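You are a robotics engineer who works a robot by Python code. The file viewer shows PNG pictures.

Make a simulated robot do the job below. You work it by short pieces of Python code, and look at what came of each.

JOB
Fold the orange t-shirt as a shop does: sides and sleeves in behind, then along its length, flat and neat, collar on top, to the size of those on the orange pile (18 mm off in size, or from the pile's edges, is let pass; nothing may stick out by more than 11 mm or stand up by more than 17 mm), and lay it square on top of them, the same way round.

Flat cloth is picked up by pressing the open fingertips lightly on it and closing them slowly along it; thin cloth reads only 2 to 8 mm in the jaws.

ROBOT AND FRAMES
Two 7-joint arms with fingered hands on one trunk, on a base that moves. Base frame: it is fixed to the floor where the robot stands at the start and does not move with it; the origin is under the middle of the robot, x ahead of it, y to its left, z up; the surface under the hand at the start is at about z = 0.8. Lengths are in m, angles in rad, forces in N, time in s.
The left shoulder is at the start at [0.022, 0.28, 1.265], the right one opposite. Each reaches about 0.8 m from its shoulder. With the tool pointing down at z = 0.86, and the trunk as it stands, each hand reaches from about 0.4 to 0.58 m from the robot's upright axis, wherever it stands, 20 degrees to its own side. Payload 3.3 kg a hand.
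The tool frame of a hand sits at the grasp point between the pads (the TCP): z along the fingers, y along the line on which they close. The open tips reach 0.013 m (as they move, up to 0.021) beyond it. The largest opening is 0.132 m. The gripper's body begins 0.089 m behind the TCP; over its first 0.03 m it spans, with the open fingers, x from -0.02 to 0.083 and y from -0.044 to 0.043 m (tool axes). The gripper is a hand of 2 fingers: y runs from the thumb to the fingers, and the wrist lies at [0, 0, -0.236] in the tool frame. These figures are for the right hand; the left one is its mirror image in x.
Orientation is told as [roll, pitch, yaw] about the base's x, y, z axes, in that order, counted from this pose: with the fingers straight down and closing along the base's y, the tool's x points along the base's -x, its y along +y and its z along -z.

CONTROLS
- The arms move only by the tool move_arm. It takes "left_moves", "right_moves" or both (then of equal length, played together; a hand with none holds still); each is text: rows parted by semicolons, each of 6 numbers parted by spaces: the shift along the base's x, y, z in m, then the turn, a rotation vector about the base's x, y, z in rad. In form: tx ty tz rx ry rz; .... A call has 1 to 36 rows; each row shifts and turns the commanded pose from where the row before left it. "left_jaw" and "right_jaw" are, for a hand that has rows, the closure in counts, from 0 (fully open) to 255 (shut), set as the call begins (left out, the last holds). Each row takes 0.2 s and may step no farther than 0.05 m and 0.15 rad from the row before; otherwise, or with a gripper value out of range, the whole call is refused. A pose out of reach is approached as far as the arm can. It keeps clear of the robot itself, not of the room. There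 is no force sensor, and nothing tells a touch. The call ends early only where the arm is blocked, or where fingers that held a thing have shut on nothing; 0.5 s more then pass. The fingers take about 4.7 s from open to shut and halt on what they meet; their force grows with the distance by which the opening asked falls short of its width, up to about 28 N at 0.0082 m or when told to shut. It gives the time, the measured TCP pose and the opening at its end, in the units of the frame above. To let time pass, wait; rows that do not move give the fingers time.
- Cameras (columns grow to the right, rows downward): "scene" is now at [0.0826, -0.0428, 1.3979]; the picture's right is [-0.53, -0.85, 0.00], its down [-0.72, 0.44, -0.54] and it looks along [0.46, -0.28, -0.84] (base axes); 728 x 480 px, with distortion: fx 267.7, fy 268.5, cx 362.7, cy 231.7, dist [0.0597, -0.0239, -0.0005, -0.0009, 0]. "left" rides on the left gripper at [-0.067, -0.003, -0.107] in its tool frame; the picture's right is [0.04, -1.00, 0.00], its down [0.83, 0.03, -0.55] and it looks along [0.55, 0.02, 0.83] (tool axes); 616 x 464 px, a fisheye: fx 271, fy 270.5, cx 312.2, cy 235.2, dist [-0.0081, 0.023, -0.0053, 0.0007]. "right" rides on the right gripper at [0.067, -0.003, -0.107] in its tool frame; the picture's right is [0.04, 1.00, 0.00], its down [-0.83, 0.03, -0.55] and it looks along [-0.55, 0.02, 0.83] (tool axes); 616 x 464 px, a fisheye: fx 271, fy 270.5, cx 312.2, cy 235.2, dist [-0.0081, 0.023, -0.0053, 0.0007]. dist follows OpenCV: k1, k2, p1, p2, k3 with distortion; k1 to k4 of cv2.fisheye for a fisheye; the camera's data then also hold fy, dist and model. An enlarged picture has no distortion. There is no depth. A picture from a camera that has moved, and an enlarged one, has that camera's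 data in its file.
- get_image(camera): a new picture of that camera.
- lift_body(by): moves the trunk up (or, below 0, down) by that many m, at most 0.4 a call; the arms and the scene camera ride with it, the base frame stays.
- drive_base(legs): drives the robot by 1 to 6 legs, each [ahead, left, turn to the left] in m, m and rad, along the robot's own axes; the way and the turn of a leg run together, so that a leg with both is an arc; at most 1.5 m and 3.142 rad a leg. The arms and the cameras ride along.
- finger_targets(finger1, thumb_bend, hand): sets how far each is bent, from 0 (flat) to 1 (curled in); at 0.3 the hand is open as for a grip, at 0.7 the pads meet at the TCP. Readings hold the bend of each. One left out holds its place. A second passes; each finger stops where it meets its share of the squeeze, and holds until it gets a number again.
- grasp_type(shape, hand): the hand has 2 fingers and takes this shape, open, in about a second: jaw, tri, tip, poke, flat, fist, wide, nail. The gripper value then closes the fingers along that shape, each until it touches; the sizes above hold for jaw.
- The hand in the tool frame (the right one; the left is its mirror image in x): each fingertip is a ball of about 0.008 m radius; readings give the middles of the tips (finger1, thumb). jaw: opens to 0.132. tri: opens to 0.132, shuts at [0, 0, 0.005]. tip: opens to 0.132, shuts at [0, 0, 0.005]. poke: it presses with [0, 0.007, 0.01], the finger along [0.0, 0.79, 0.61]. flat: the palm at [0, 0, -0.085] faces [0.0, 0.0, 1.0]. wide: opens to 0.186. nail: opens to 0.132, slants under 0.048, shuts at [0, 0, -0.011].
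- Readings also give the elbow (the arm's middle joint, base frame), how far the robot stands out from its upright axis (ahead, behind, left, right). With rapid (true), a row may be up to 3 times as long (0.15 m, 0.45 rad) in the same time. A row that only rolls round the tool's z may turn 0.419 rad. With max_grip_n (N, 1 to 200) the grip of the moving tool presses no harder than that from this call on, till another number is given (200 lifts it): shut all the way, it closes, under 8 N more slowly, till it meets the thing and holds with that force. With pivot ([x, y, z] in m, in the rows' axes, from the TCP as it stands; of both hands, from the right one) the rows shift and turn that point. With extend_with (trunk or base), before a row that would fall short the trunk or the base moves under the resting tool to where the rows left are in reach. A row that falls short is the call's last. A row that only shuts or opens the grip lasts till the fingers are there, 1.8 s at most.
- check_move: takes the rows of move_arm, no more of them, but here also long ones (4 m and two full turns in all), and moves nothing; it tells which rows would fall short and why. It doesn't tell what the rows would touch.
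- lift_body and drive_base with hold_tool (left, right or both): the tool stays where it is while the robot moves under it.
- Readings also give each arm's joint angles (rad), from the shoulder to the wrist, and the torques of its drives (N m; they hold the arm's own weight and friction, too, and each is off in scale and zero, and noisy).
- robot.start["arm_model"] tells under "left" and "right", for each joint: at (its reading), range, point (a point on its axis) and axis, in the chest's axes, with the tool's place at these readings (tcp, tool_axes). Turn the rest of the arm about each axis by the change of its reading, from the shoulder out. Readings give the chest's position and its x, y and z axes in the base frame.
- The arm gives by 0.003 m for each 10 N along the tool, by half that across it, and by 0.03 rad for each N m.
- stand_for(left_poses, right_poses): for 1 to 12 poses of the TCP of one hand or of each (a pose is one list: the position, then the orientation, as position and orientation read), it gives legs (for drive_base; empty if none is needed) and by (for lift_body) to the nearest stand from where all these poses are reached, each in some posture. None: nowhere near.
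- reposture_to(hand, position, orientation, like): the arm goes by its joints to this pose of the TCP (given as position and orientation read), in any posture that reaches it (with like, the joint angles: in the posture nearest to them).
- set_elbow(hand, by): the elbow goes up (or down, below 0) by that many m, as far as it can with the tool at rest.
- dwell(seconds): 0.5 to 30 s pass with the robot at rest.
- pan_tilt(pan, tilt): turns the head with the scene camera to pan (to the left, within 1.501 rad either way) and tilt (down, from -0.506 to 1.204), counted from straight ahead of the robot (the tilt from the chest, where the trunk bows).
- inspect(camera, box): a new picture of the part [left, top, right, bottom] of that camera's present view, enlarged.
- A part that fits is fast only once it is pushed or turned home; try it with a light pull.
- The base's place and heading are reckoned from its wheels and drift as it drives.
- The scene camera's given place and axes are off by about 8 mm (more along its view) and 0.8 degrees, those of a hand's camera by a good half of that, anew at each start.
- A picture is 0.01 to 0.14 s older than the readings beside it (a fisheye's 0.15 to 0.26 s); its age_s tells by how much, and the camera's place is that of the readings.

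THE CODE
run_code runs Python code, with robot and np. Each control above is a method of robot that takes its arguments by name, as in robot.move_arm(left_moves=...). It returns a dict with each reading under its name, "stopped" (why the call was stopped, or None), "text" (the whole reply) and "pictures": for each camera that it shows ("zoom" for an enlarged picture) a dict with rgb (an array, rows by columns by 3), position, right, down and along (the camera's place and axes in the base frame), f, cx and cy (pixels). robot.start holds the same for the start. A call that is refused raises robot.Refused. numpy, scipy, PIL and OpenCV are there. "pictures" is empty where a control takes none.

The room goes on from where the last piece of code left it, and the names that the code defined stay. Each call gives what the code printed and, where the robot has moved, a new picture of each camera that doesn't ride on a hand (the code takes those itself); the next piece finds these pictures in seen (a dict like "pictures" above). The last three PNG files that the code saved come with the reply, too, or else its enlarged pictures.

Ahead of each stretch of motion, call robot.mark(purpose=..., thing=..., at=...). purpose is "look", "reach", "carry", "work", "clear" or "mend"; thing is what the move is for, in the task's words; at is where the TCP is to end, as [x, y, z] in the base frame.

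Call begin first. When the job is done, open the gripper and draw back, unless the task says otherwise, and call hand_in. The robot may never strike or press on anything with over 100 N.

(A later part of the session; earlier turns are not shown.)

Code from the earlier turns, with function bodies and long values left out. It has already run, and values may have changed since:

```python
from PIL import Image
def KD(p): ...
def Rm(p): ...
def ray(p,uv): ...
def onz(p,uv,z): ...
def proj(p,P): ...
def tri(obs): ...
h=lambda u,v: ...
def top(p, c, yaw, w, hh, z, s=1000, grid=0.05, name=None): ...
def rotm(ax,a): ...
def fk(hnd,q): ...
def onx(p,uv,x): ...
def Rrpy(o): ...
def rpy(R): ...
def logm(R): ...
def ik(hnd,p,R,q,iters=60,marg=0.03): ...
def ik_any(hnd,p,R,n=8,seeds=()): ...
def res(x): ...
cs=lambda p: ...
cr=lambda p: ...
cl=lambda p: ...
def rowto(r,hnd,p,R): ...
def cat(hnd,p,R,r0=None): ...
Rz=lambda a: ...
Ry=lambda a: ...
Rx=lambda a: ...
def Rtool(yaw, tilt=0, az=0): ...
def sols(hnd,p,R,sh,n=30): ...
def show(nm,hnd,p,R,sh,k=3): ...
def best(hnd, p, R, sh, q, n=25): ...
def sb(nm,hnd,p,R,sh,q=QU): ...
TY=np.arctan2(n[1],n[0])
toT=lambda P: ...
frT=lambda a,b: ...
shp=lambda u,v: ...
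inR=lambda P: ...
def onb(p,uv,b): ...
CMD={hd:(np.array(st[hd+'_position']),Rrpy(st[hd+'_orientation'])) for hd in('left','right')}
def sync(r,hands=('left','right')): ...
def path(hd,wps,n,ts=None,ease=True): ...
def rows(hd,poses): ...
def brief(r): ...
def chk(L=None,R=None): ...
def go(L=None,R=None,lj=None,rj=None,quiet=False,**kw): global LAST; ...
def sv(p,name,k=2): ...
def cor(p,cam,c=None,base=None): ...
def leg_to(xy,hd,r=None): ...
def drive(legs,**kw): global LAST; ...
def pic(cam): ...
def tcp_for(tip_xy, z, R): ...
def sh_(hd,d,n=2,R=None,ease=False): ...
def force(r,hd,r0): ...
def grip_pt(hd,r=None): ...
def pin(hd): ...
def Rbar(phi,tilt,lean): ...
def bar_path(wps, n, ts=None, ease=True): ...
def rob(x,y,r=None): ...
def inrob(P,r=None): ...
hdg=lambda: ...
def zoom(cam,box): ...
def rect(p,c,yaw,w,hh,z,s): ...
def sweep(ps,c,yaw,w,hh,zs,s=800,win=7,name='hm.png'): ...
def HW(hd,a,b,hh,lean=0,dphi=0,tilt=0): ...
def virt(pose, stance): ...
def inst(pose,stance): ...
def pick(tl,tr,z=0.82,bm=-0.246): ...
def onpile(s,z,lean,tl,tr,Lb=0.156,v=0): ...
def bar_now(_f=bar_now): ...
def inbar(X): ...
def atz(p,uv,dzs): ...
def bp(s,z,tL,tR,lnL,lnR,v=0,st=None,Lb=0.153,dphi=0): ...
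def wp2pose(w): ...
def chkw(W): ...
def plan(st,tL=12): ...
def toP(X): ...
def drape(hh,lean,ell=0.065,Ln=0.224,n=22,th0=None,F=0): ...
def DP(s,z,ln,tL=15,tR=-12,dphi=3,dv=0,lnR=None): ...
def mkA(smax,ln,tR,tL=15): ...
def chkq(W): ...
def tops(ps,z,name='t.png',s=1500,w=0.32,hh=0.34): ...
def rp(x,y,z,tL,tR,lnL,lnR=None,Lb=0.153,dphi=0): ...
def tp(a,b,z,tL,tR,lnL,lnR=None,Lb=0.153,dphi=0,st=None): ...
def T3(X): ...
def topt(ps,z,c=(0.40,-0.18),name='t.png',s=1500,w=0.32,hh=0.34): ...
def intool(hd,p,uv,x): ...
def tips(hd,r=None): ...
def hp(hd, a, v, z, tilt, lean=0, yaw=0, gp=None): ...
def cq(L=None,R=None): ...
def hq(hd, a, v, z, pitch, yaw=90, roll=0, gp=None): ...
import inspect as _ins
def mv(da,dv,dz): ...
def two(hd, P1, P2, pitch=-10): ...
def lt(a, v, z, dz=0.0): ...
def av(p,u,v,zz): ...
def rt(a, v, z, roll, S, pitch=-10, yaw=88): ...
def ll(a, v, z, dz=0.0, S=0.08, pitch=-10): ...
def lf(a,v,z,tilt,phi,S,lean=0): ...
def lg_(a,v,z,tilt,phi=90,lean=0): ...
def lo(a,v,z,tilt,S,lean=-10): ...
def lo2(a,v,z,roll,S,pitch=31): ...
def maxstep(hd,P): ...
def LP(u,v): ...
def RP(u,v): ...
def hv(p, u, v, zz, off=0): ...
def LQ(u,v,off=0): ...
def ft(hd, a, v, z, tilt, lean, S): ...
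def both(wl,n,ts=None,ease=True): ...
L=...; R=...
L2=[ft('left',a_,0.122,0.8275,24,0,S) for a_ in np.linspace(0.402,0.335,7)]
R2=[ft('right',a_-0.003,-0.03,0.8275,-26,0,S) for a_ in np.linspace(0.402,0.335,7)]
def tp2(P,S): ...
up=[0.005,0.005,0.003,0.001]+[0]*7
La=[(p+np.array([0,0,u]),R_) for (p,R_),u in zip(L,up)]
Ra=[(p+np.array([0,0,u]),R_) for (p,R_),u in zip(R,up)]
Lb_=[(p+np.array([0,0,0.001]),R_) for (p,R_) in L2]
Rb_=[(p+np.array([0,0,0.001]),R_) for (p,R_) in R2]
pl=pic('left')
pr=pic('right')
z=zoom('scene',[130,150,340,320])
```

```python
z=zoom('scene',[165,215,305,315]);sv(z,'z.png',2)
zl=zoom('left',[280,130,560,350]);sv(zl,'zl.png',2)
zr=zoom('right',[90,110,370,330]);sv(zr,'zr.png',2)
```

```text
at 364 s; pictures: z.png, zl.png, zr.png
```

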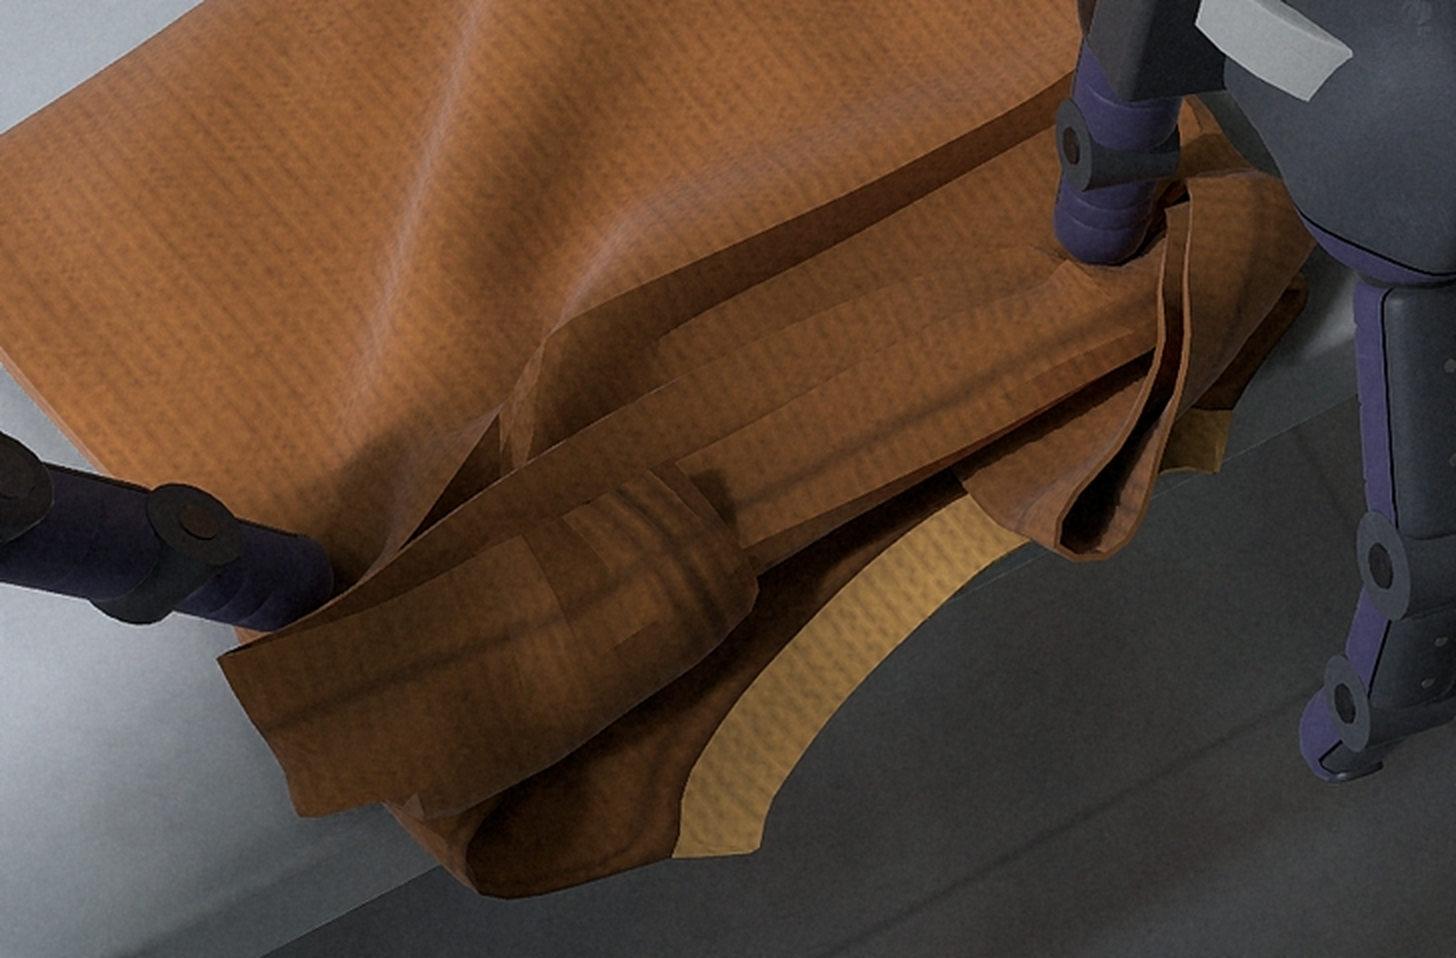

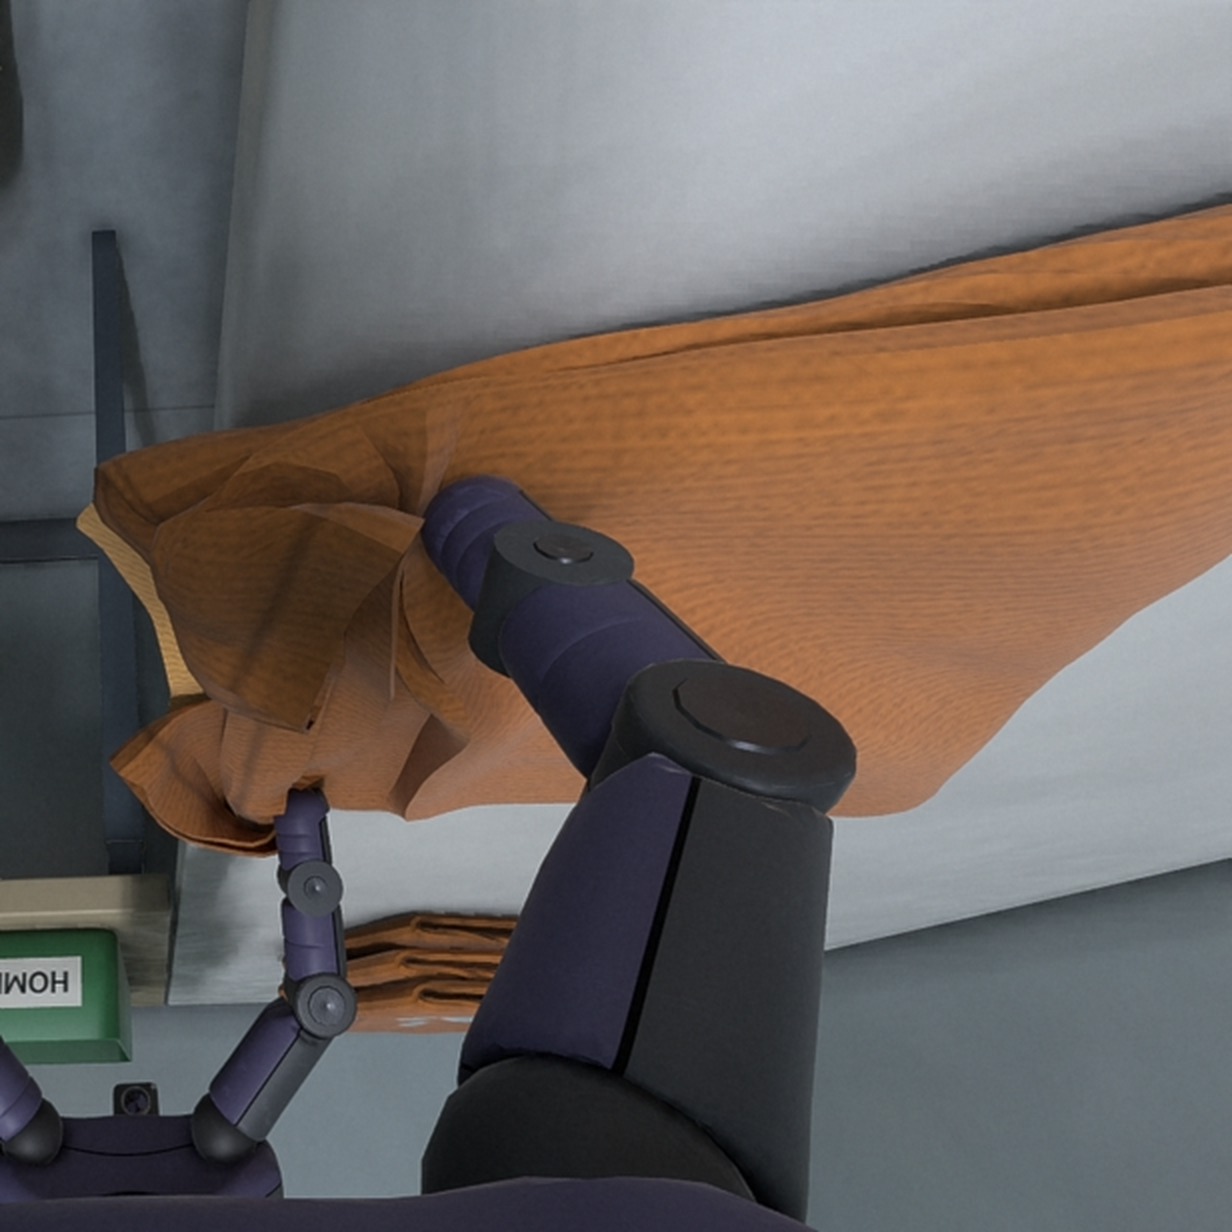

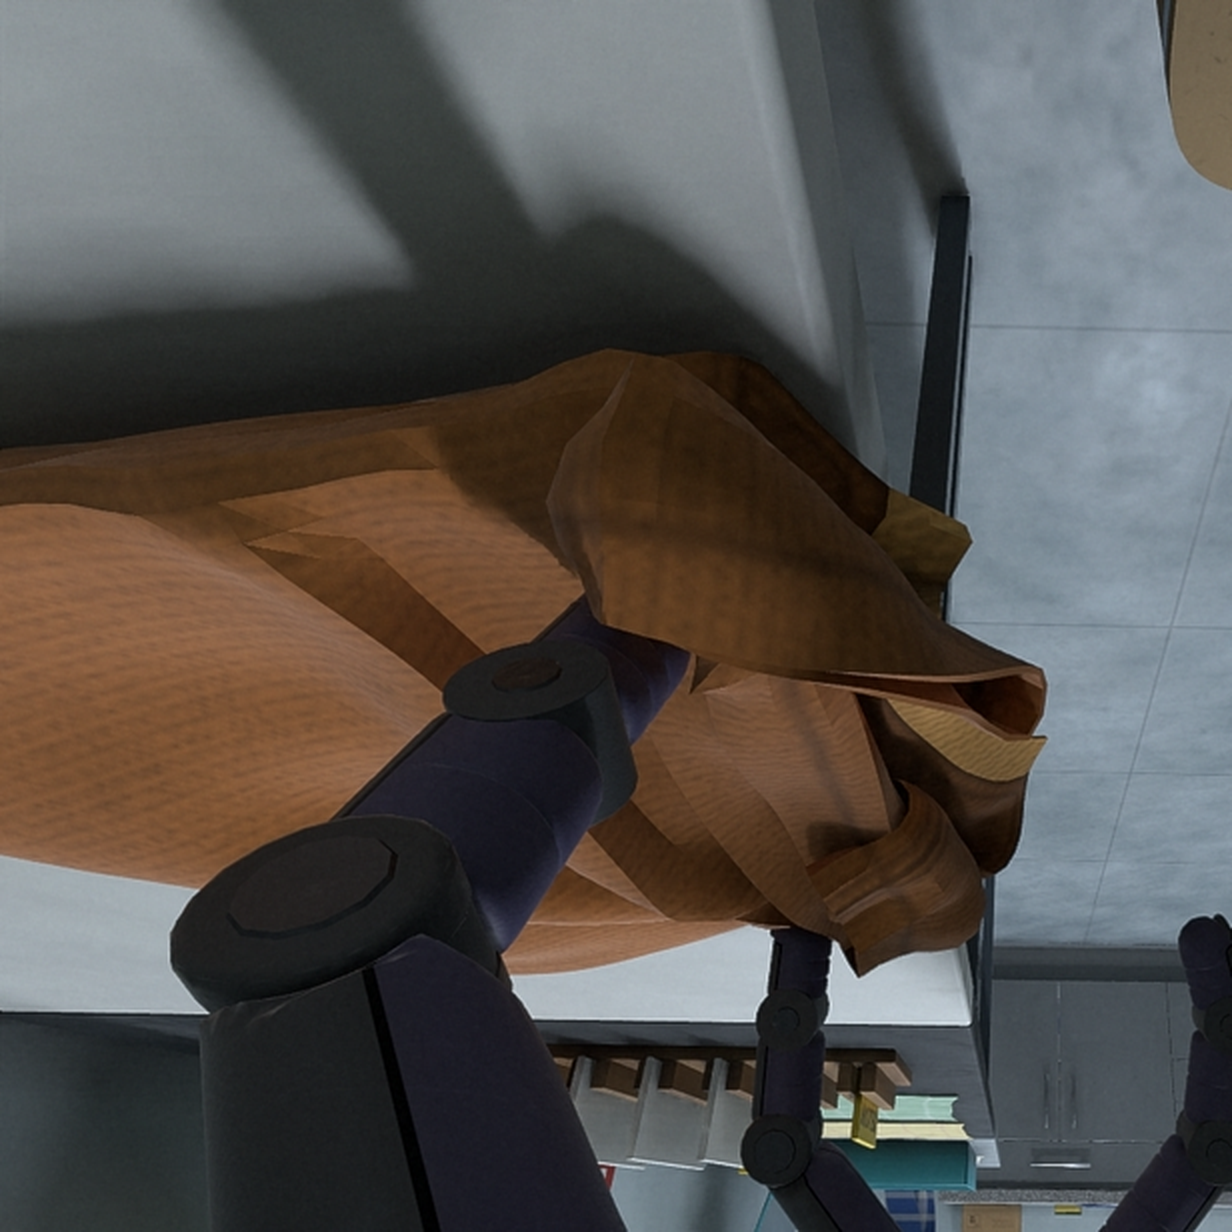

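```python
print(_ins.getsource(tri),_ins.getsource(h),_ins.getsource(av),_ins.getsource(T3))
def TT(l):
    X,e=tri(l);return np.round(T3(X),4),round(float(X[2]),4),np.round(e,4)
# left hem corner
print('Lcorner',TT([(z,h(220,657)),(zr,h(862,974))]))
print('Lflap inner corner',TT([(z,h(668,462)),(zl,h(310,728))]), TT([(z,h(668,462)),(zr,h(808,868))]))
print('Rflap tip',TT([(z,h(1095,560)),(zl,h(112,765))]),TT([(z,h(1095,560)),(zr,h(1044,672))]))
print('L collar tip',TT([(z,h(757,852)),(zl,h(78,525))]),TT([(z,h(757,852)),(zr,h(1046,738))]))
print('L shoulder',TT([(z,h(482,893)),(zl,h(95,468))]),TT([(z,h(482,893)),(zr,h(1000,872))]))
print('R collar tip',TT([(z,h(1220,472)),(zr,h(971,541))]))
print('Lcorner2',TT([(z,h(220,657)),(zl,h(420,517))]),TT([(z,h(297,815)),(zl,h(300,507))]))
```

```text
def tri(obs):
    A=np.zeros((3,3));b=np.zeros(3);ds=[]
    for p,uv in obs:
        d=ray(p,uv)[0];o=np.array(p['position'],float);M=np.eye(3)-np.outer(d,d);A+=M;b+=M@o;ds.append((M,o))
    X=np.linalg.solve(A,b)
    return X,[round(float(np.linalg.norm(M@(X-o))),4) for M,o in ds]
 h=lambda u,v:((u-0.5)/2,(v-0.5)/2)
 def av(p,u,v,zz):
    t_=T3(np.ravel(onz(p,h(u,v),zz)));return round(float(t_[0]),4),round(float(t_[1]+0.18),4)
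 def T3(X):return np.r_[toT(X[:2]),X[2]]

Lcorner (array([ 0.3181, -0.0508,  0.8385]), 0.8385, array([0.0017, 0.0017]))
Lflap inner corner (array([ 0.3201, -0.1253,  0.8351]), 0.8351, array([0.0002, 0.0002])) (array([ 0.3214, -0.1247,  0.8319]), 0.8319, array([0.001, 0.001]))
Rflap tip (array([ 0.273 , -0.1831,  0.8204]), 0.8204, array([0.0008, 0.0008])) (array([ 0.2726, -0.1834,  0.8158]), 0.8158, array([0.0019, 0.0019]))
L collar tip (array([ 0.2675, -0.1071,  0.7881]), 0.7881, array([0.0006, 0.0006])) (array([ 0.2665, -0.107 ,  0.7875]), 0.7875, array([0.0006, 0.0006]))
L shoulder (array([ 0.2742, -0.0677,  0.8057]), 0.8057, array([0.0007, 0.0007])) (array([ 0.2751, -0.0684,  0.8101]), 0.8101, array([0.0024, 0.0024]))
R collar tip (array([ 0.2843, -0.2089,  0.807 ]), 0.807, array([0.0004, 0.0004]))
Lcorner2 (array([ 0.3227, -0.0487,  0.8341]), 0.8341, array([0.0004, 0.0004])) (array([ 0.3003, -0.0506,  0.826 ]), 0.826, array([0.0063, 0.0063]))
at 364 s; pictures: none, as the robot has not moved
```

```python
S=0.118
W=[ft('left',0.331,0.121,0.8325,24,-2,S),ft('left',0.312,0.112,0.836,24,-8,S),ft('left',0.290,0.098,0.838,24,-14,S),ft('left',0.270,0.088,0.836,24,-20,S)]
L=path('left',W,9,ts=[1.3,3.3,5.6,8])
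print(maxstep('left',L),cq(L,None))
for l in L: print(tp2(l,S))
```

```text
[0.013 0.054] every row is in reach
([0.334, -0.058, 0.83], [0.216, -0.058, 0.832])
([0.33, -0.059, 0.833], [0.212, -0.059, 0.838])
([0.322, -0.063, 0.835], [0.204, -0.063, 0.846])
([0.31, -0.069, 0.836], [0.194, -0.069, 0.853])
([0.3, -0.076, 0.838], [0.184, -0.076, 0.861])
([0.29, -0.082, 0.838], [0.176, -0.082, 0.867])
([0.282, -0.087, 0.838], [0.168, -0.087, 0.871])
([0.275, -0.09, 0.837], [0.163, -0.09, 0.874])
([0.27, -0.092, 0.836], [0.159, -0.092, 0.876])
at 364 s; pictures: scene
```

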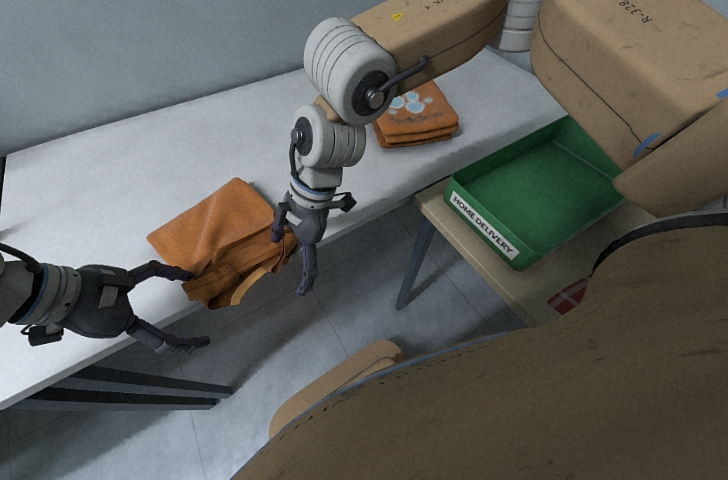

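```python
def look3(box=[150,190,330,320]):
    global z,pl,pr
    pl=pic('left');pr=pic('right')
    Image.fromarray(np.hstack([pl['rgb'],pr['rgb']])).resize((1848,696),Image.LANCZOS).save('lr.png')
    z=zoom('scene',box);sv(z,'z.png',2)
robot.mark(purpose='mend',thing='orange t-shirt',at=[float(x) for x in L[-1][0]])
r=go(L[:5],None,quiet=True);print(tips('left'));look3()
```

```text
[[0.1868, -0.0764, 0.8594], [0.3008, -0.0756, 0.8368]]
at 367 s; pictures: scene, lr.png, z.png
```

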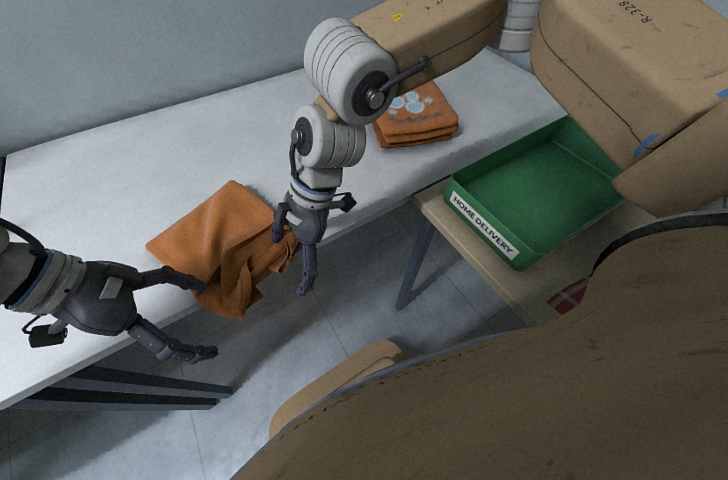

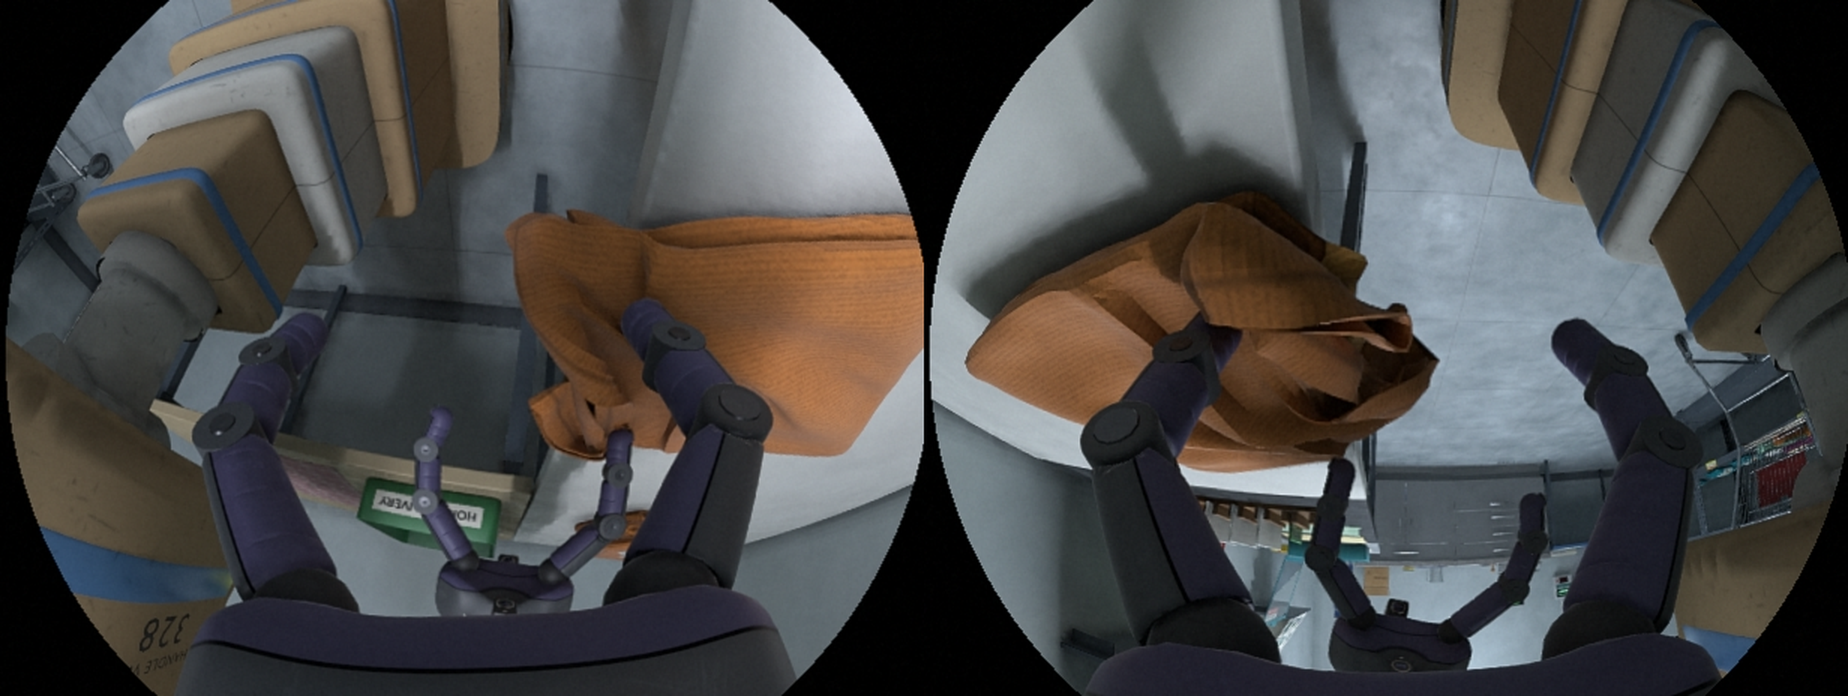

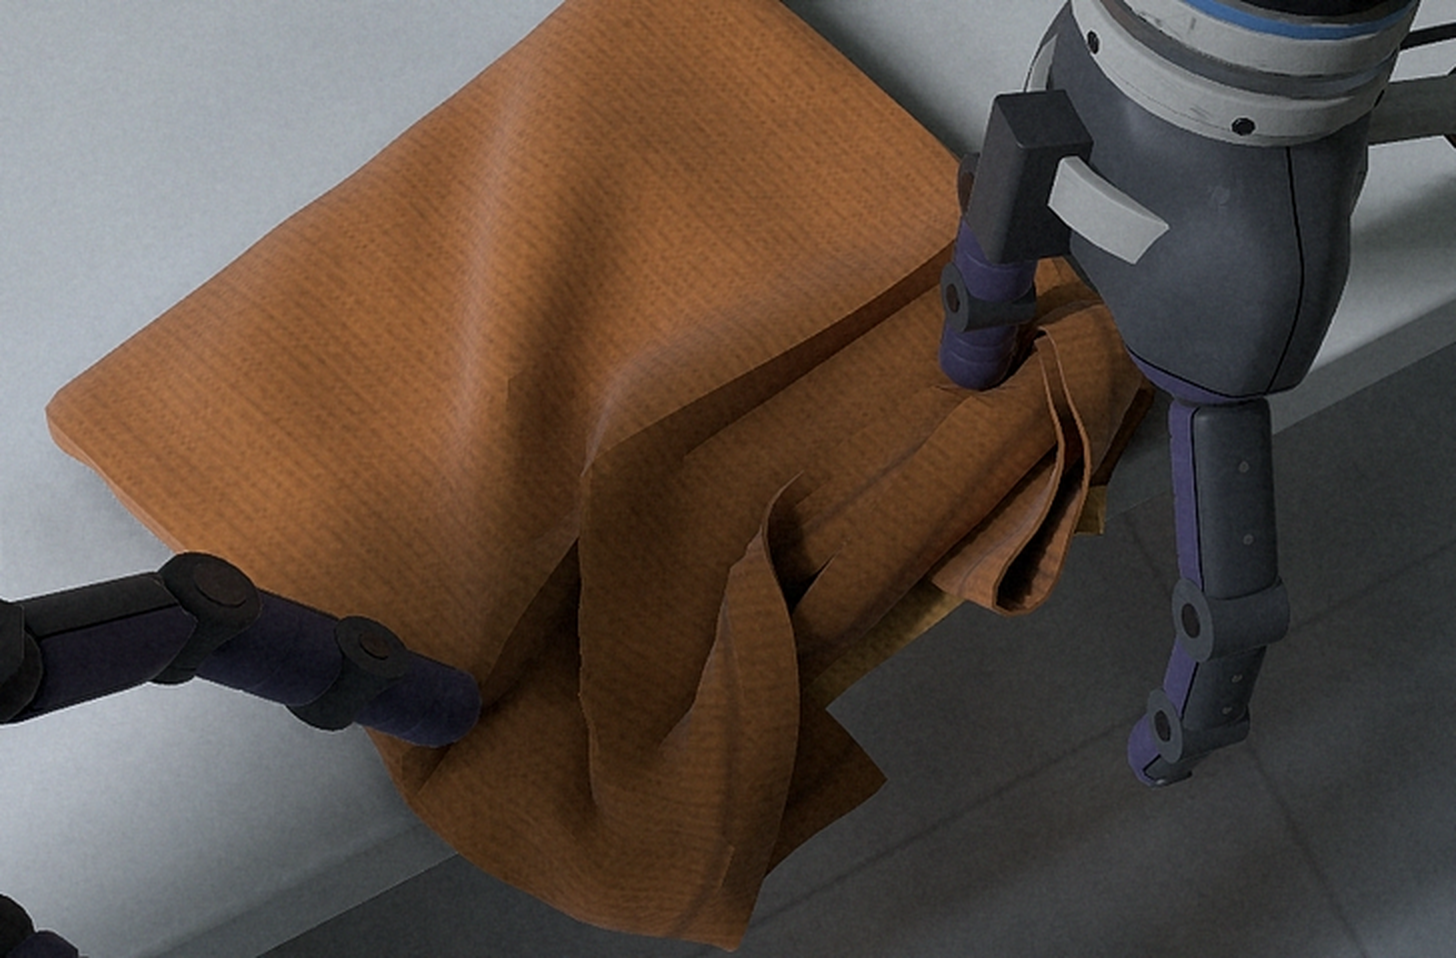

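```python
z=zoom('scene',[135,165,325,330]);top(z,frT(0.36,-0.13),TY,0.30,0.36,0.822,s=3400,grid=0.05,name='t.png')
zl=zoom('left',[300,120,540,340]);sv(zl,'zl.png',2)
zr=zoom('right',[120,120,360,340]);sv(zr,'zr.png',2)
```

```text
at 367 s; pictures: t.png, zl.png, zr.png
```

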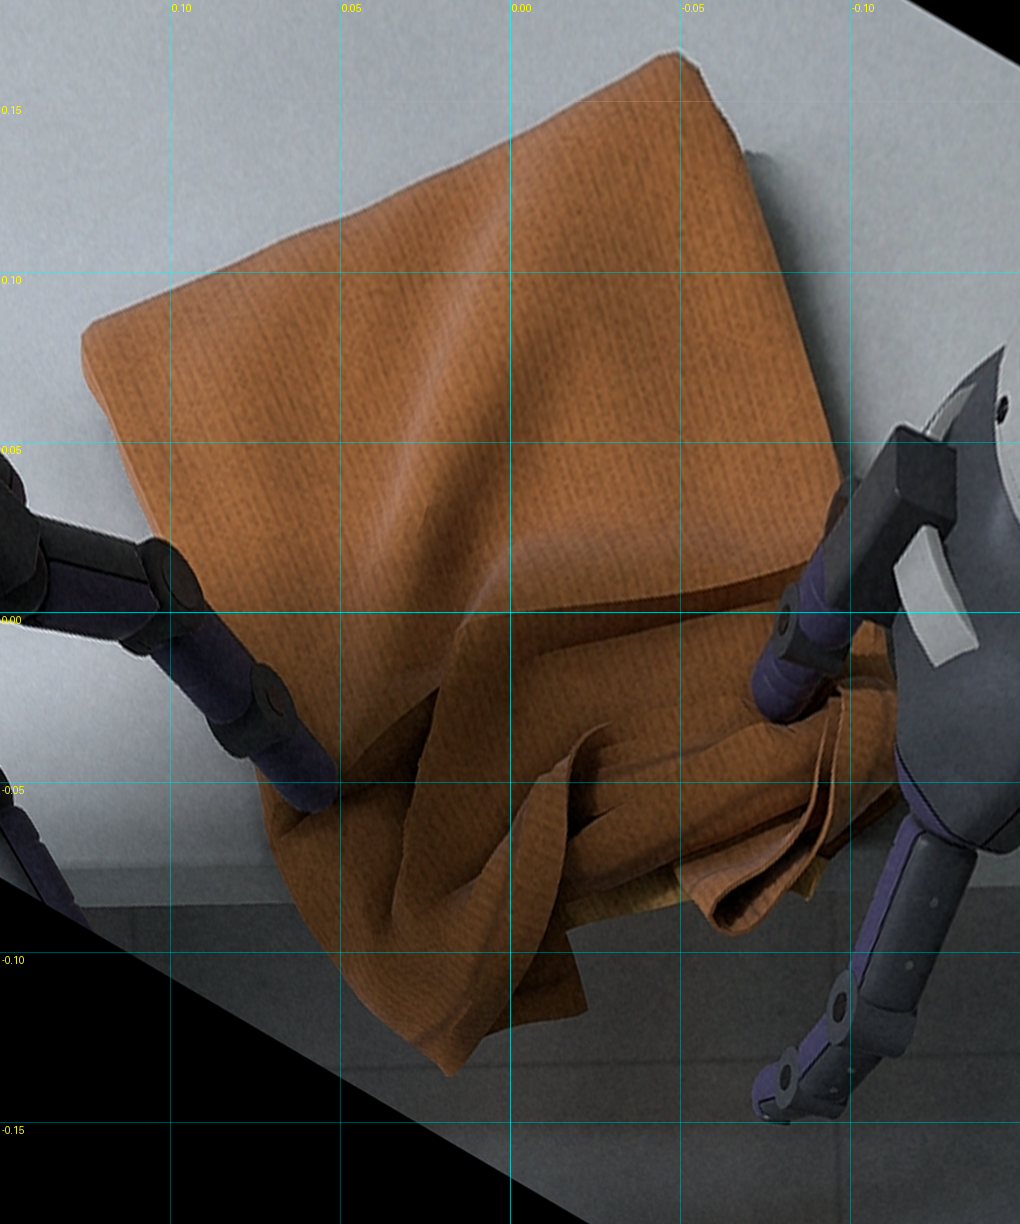

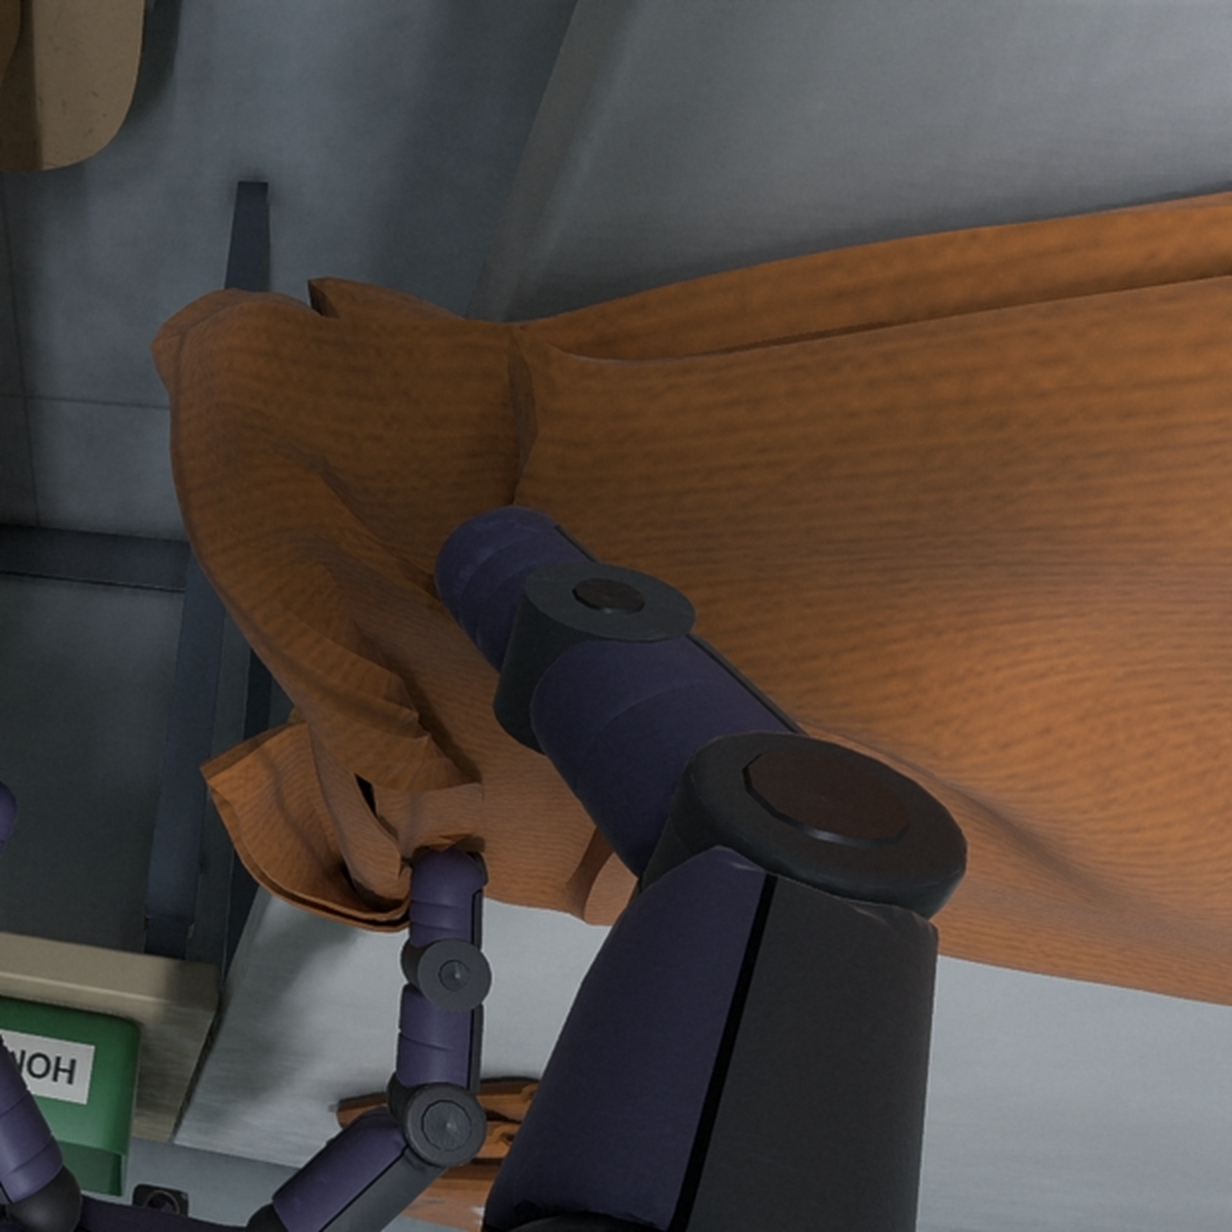

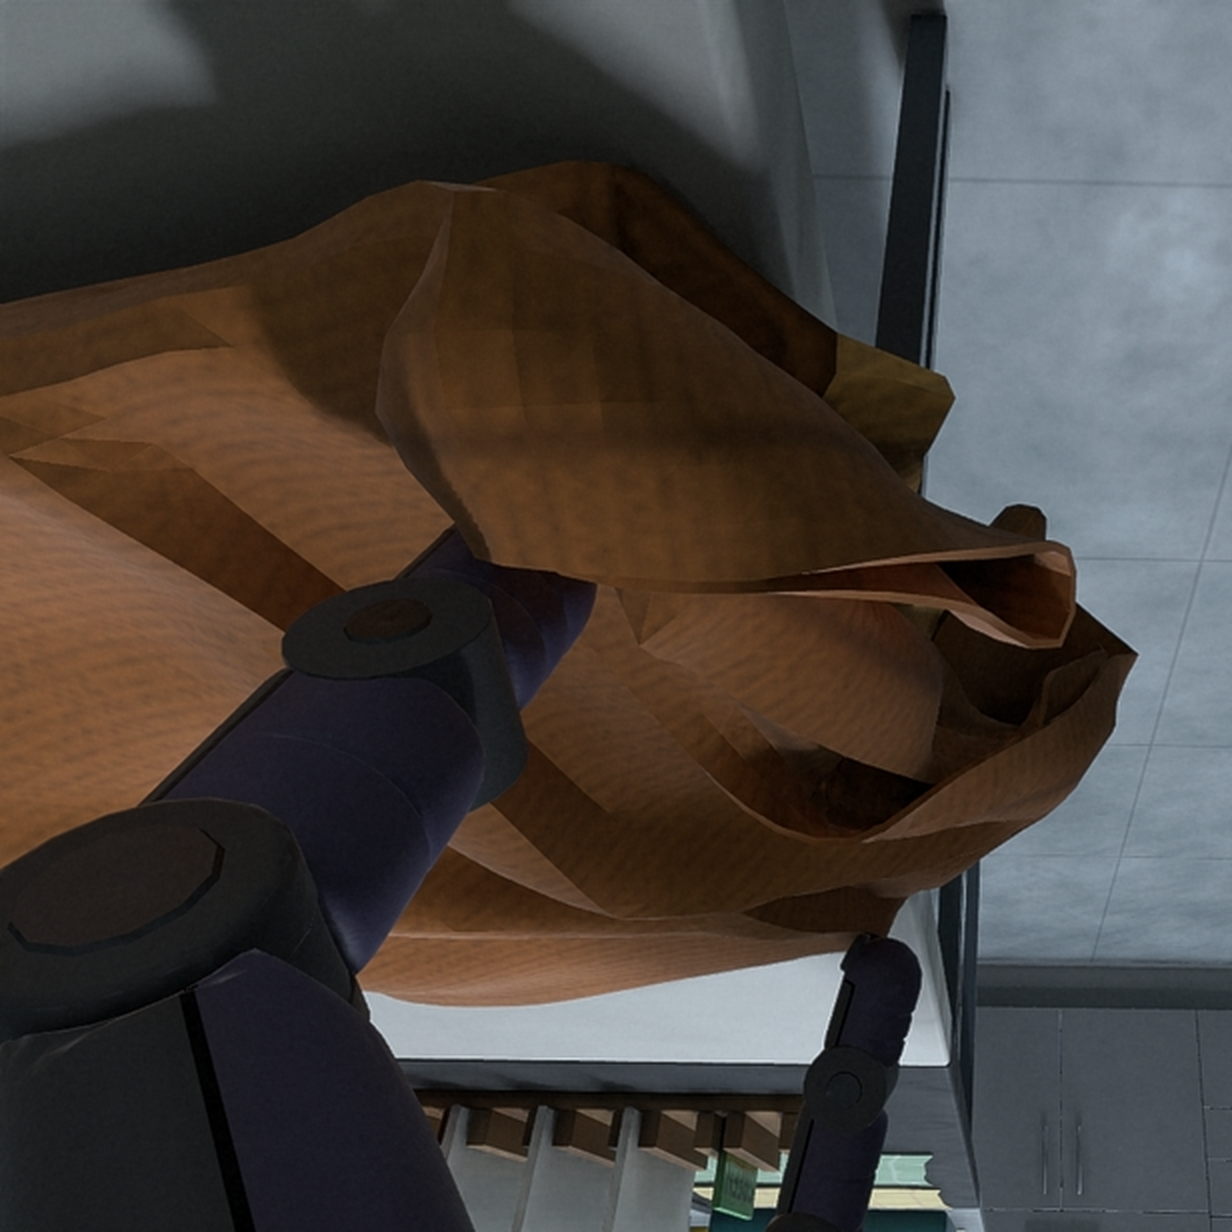

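```python
p0,R0=CMD['right']
Wr=[(p0+np.r_[frT(0.008,0)-frT(0,0),0.022],R0), hp('right',0.345,-0.026,0.872,-26,0,5), hp('right',0.415,-0.014,0.856,-26,0,14), hp('right',0.421,-0.013,0.827,-26,0,15)]
R=path('right',Wr,15,ts=[2.5,6.5,10.5,14])
Wl=[ft('left',0.303,0.098,0.843,24,-11,S),ft('left',0.310,0.075,0.843,24,-10,S),ft('left',0.313,0.062,0.836,24,-10,S),ft('left',0.314,0.056,0.829,24,-10,S)]
L=path('left',Wl,15,ts=[3,8,11,14])
print(maxstep('left',L),maxstep('right',R),cq(L,R))
for i,(l,r_) in enumerate(zip(L,R)): print(tp2(l,S),tp2(r_,max(0.066,0.118-0.0056*i)))
```

```text
[0.006 0.004] [0.026 0.044] every row is in reach
([0.3, -0.076, 0.839], [0.185, -0.076, 0.862]) ([0.333, -0.21, 0.834], [0.215, -0.21, 0.834])
([0.301, -0.078, 0.841], [0.185, -0.078, 0.864]) ([0.332, -0.21, 0.841], [0.22, -0.21, 0.841])
([0.302, -0.08, 0.842], [0.186, -0.08, 0.865]) ([0.333, -0.21, 0.848], [0.226, -0.21, 0.848])
([0.303, -0.082, 0.843], [0.187, -0.082, 0.865]) ([0.337, -0.209, 0.855], [0.236, -0.211, 0.855])
([0.305, -0.086, 0.843], [0.189, -0.086, 0.865]) ([0.35, -0.207, 0.863], [0.254, -0.211, 0.863])
([0.306, -0.091, 0.843], [0.19, -0.091, 0.865]) ([0.368, -0.205, 0.869], [0.278, -0.211, 0.869])
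([0.308, -0.097, 0.843], [0.192, -0.097, 0.864]) ([0.386, -0.203, 0.872], [0.302, -0.21, 0.872])
([0.309, -0.103, 0.843], [0.193, -0.103, 0.864]) ([0.405, -0.198, 0.87], [0.327, -0.208, 0.87])
([0.311, -0.108, 0.842], [0.195, -0.108, 0.863]) ([0.427, -0.192, 0.866], [0.355, -0.205, 0.866])
([0.312, -0.114, 0.839], [0.196, -0.114, 0.86]) ([0.443, -0.188, 0.86], [0.377, -0.202, 0.86])
([0.313, -0.118, 0.836], [0.197, -0.118, 0.857]) ([0.448, -0.186, 0.854], [0.384, -0.202, 0.854])
([0.313, -0.12, 0.834], [0.197, -0.12, 0.855]) ([0.45, -0.185, 0.847], [0.386, -0.202, 0.847])
([0.314, -0.122, 0.832], [0.198, -0.122, 0.853]) ([0.452, -0.185, 0.84], [0.388, -0.201, 0.84])
([0.314, -0.123, 0.83], [0.198, -0.123, 0.851]) ([0.453, -0.185, 0.833], [0.389, -0.201, 0.833])
([0.314, -0.124, 0.829], [0.198, -0.124, 0.849]) ([0.453, -0.184, 0.827], [0.389, -0.202, 0.827])
at 367 s; pictures: scene
```

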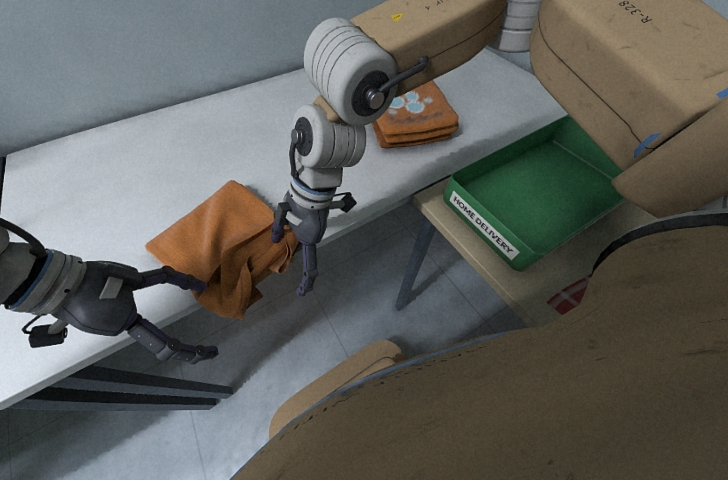

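```python
robot.mark(purpose='mend',thing='orange t-shirt',at=[float(x) for x in R[-1][0]])
r=go(L,R,None,160,quiet=True);print(tips('left'),tips('right'));look3()
```

```text
[[0.2006, -0.1246, 0.8485], [0.315, -0.1238, 0.8284]] [[0.3929, -0.2009, 0.8249], [0.4553, -0.185, 0.8269]]
at 370 s; pictures: scene, lr.png, z.png
```

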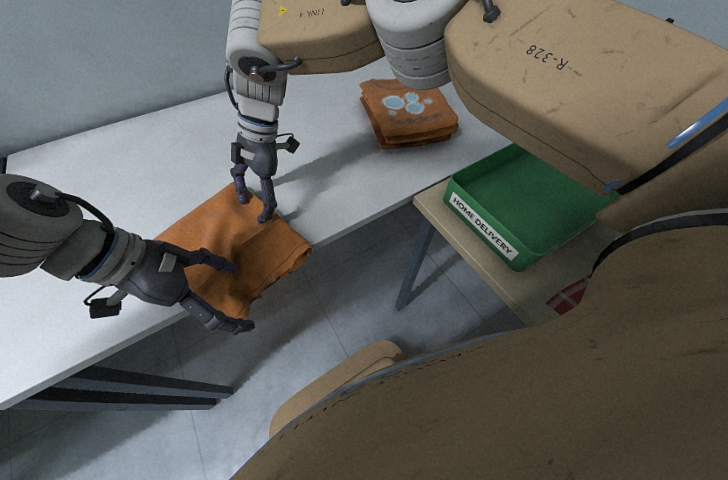

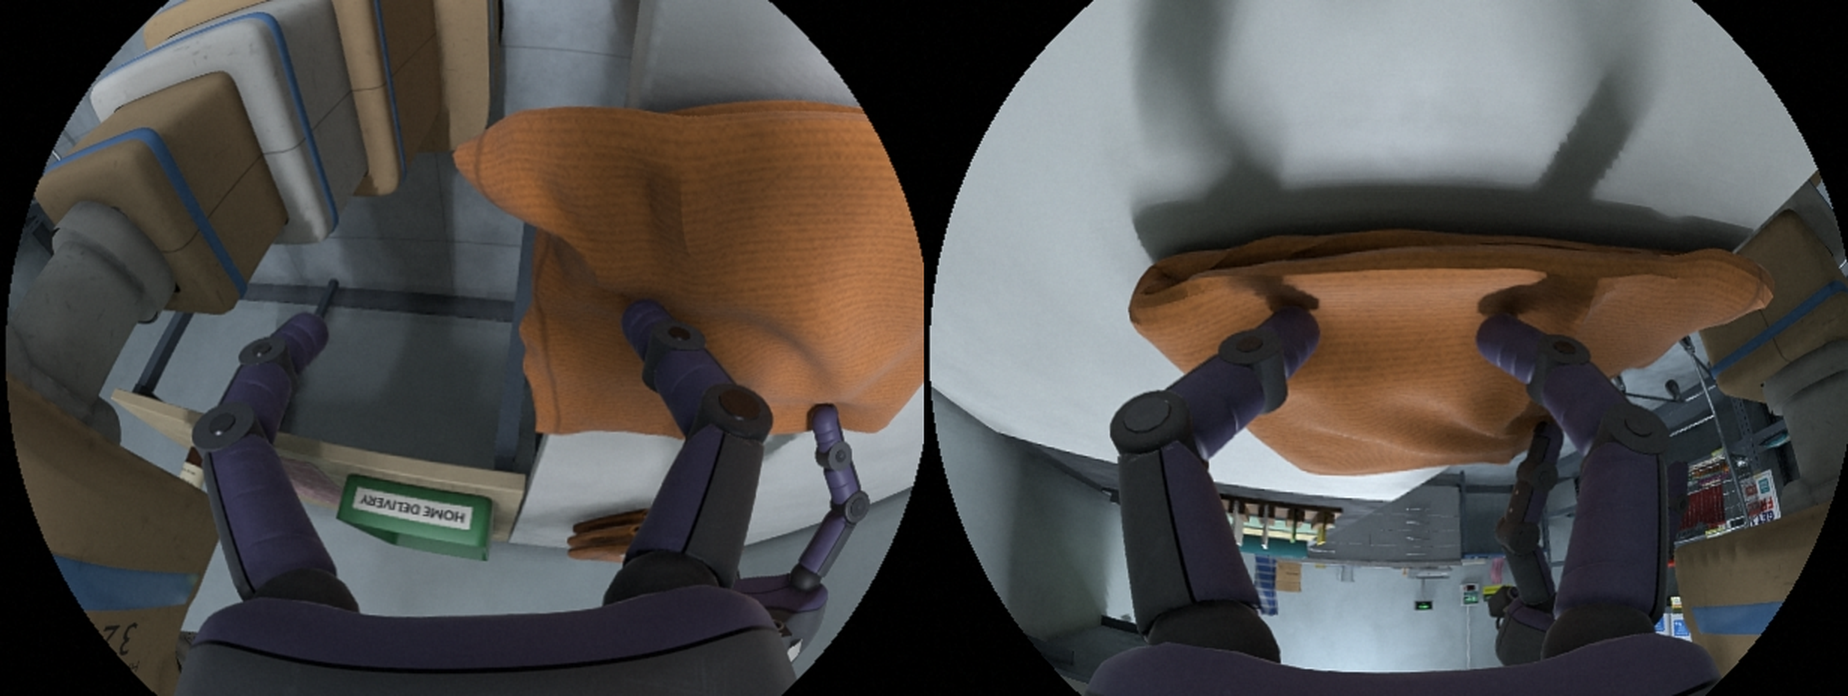

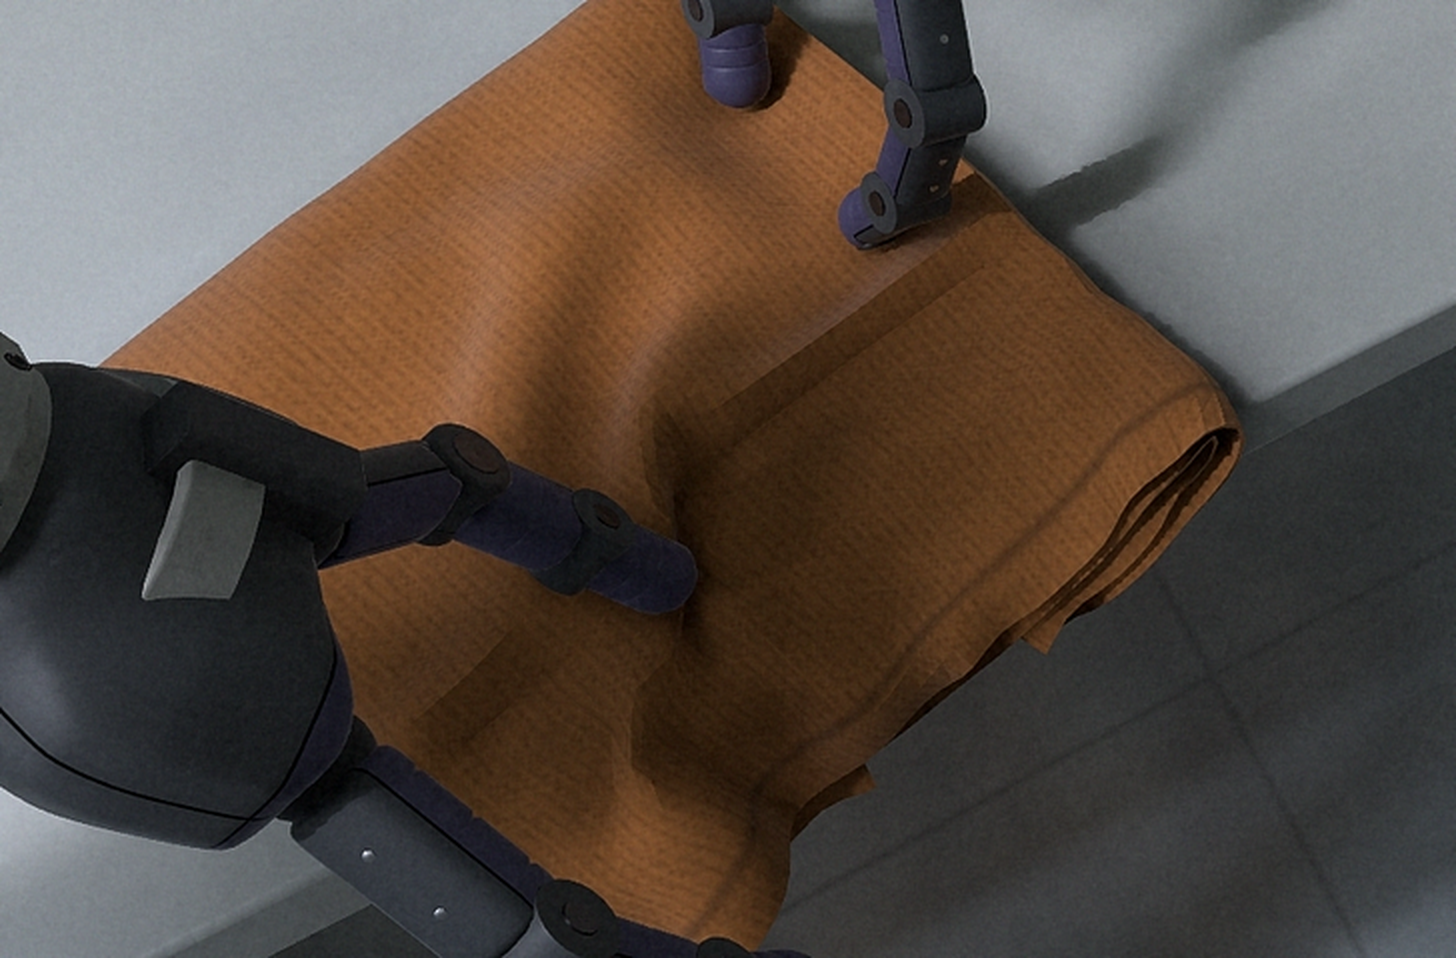

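```python
z=zoom('scene',[135,165,335,340]);top(z,frT(0.37,-0.13),TY,0.32,0.38,0.818,s=3200,grid=0.05,name='t.png');sv(z,'z.png',2)
zl=zoom('left',[280,50,560,330]);sv(zl,'zl.png',2)
```

```text
at 370 s; pictures: t.png, z.png, zl.png
```

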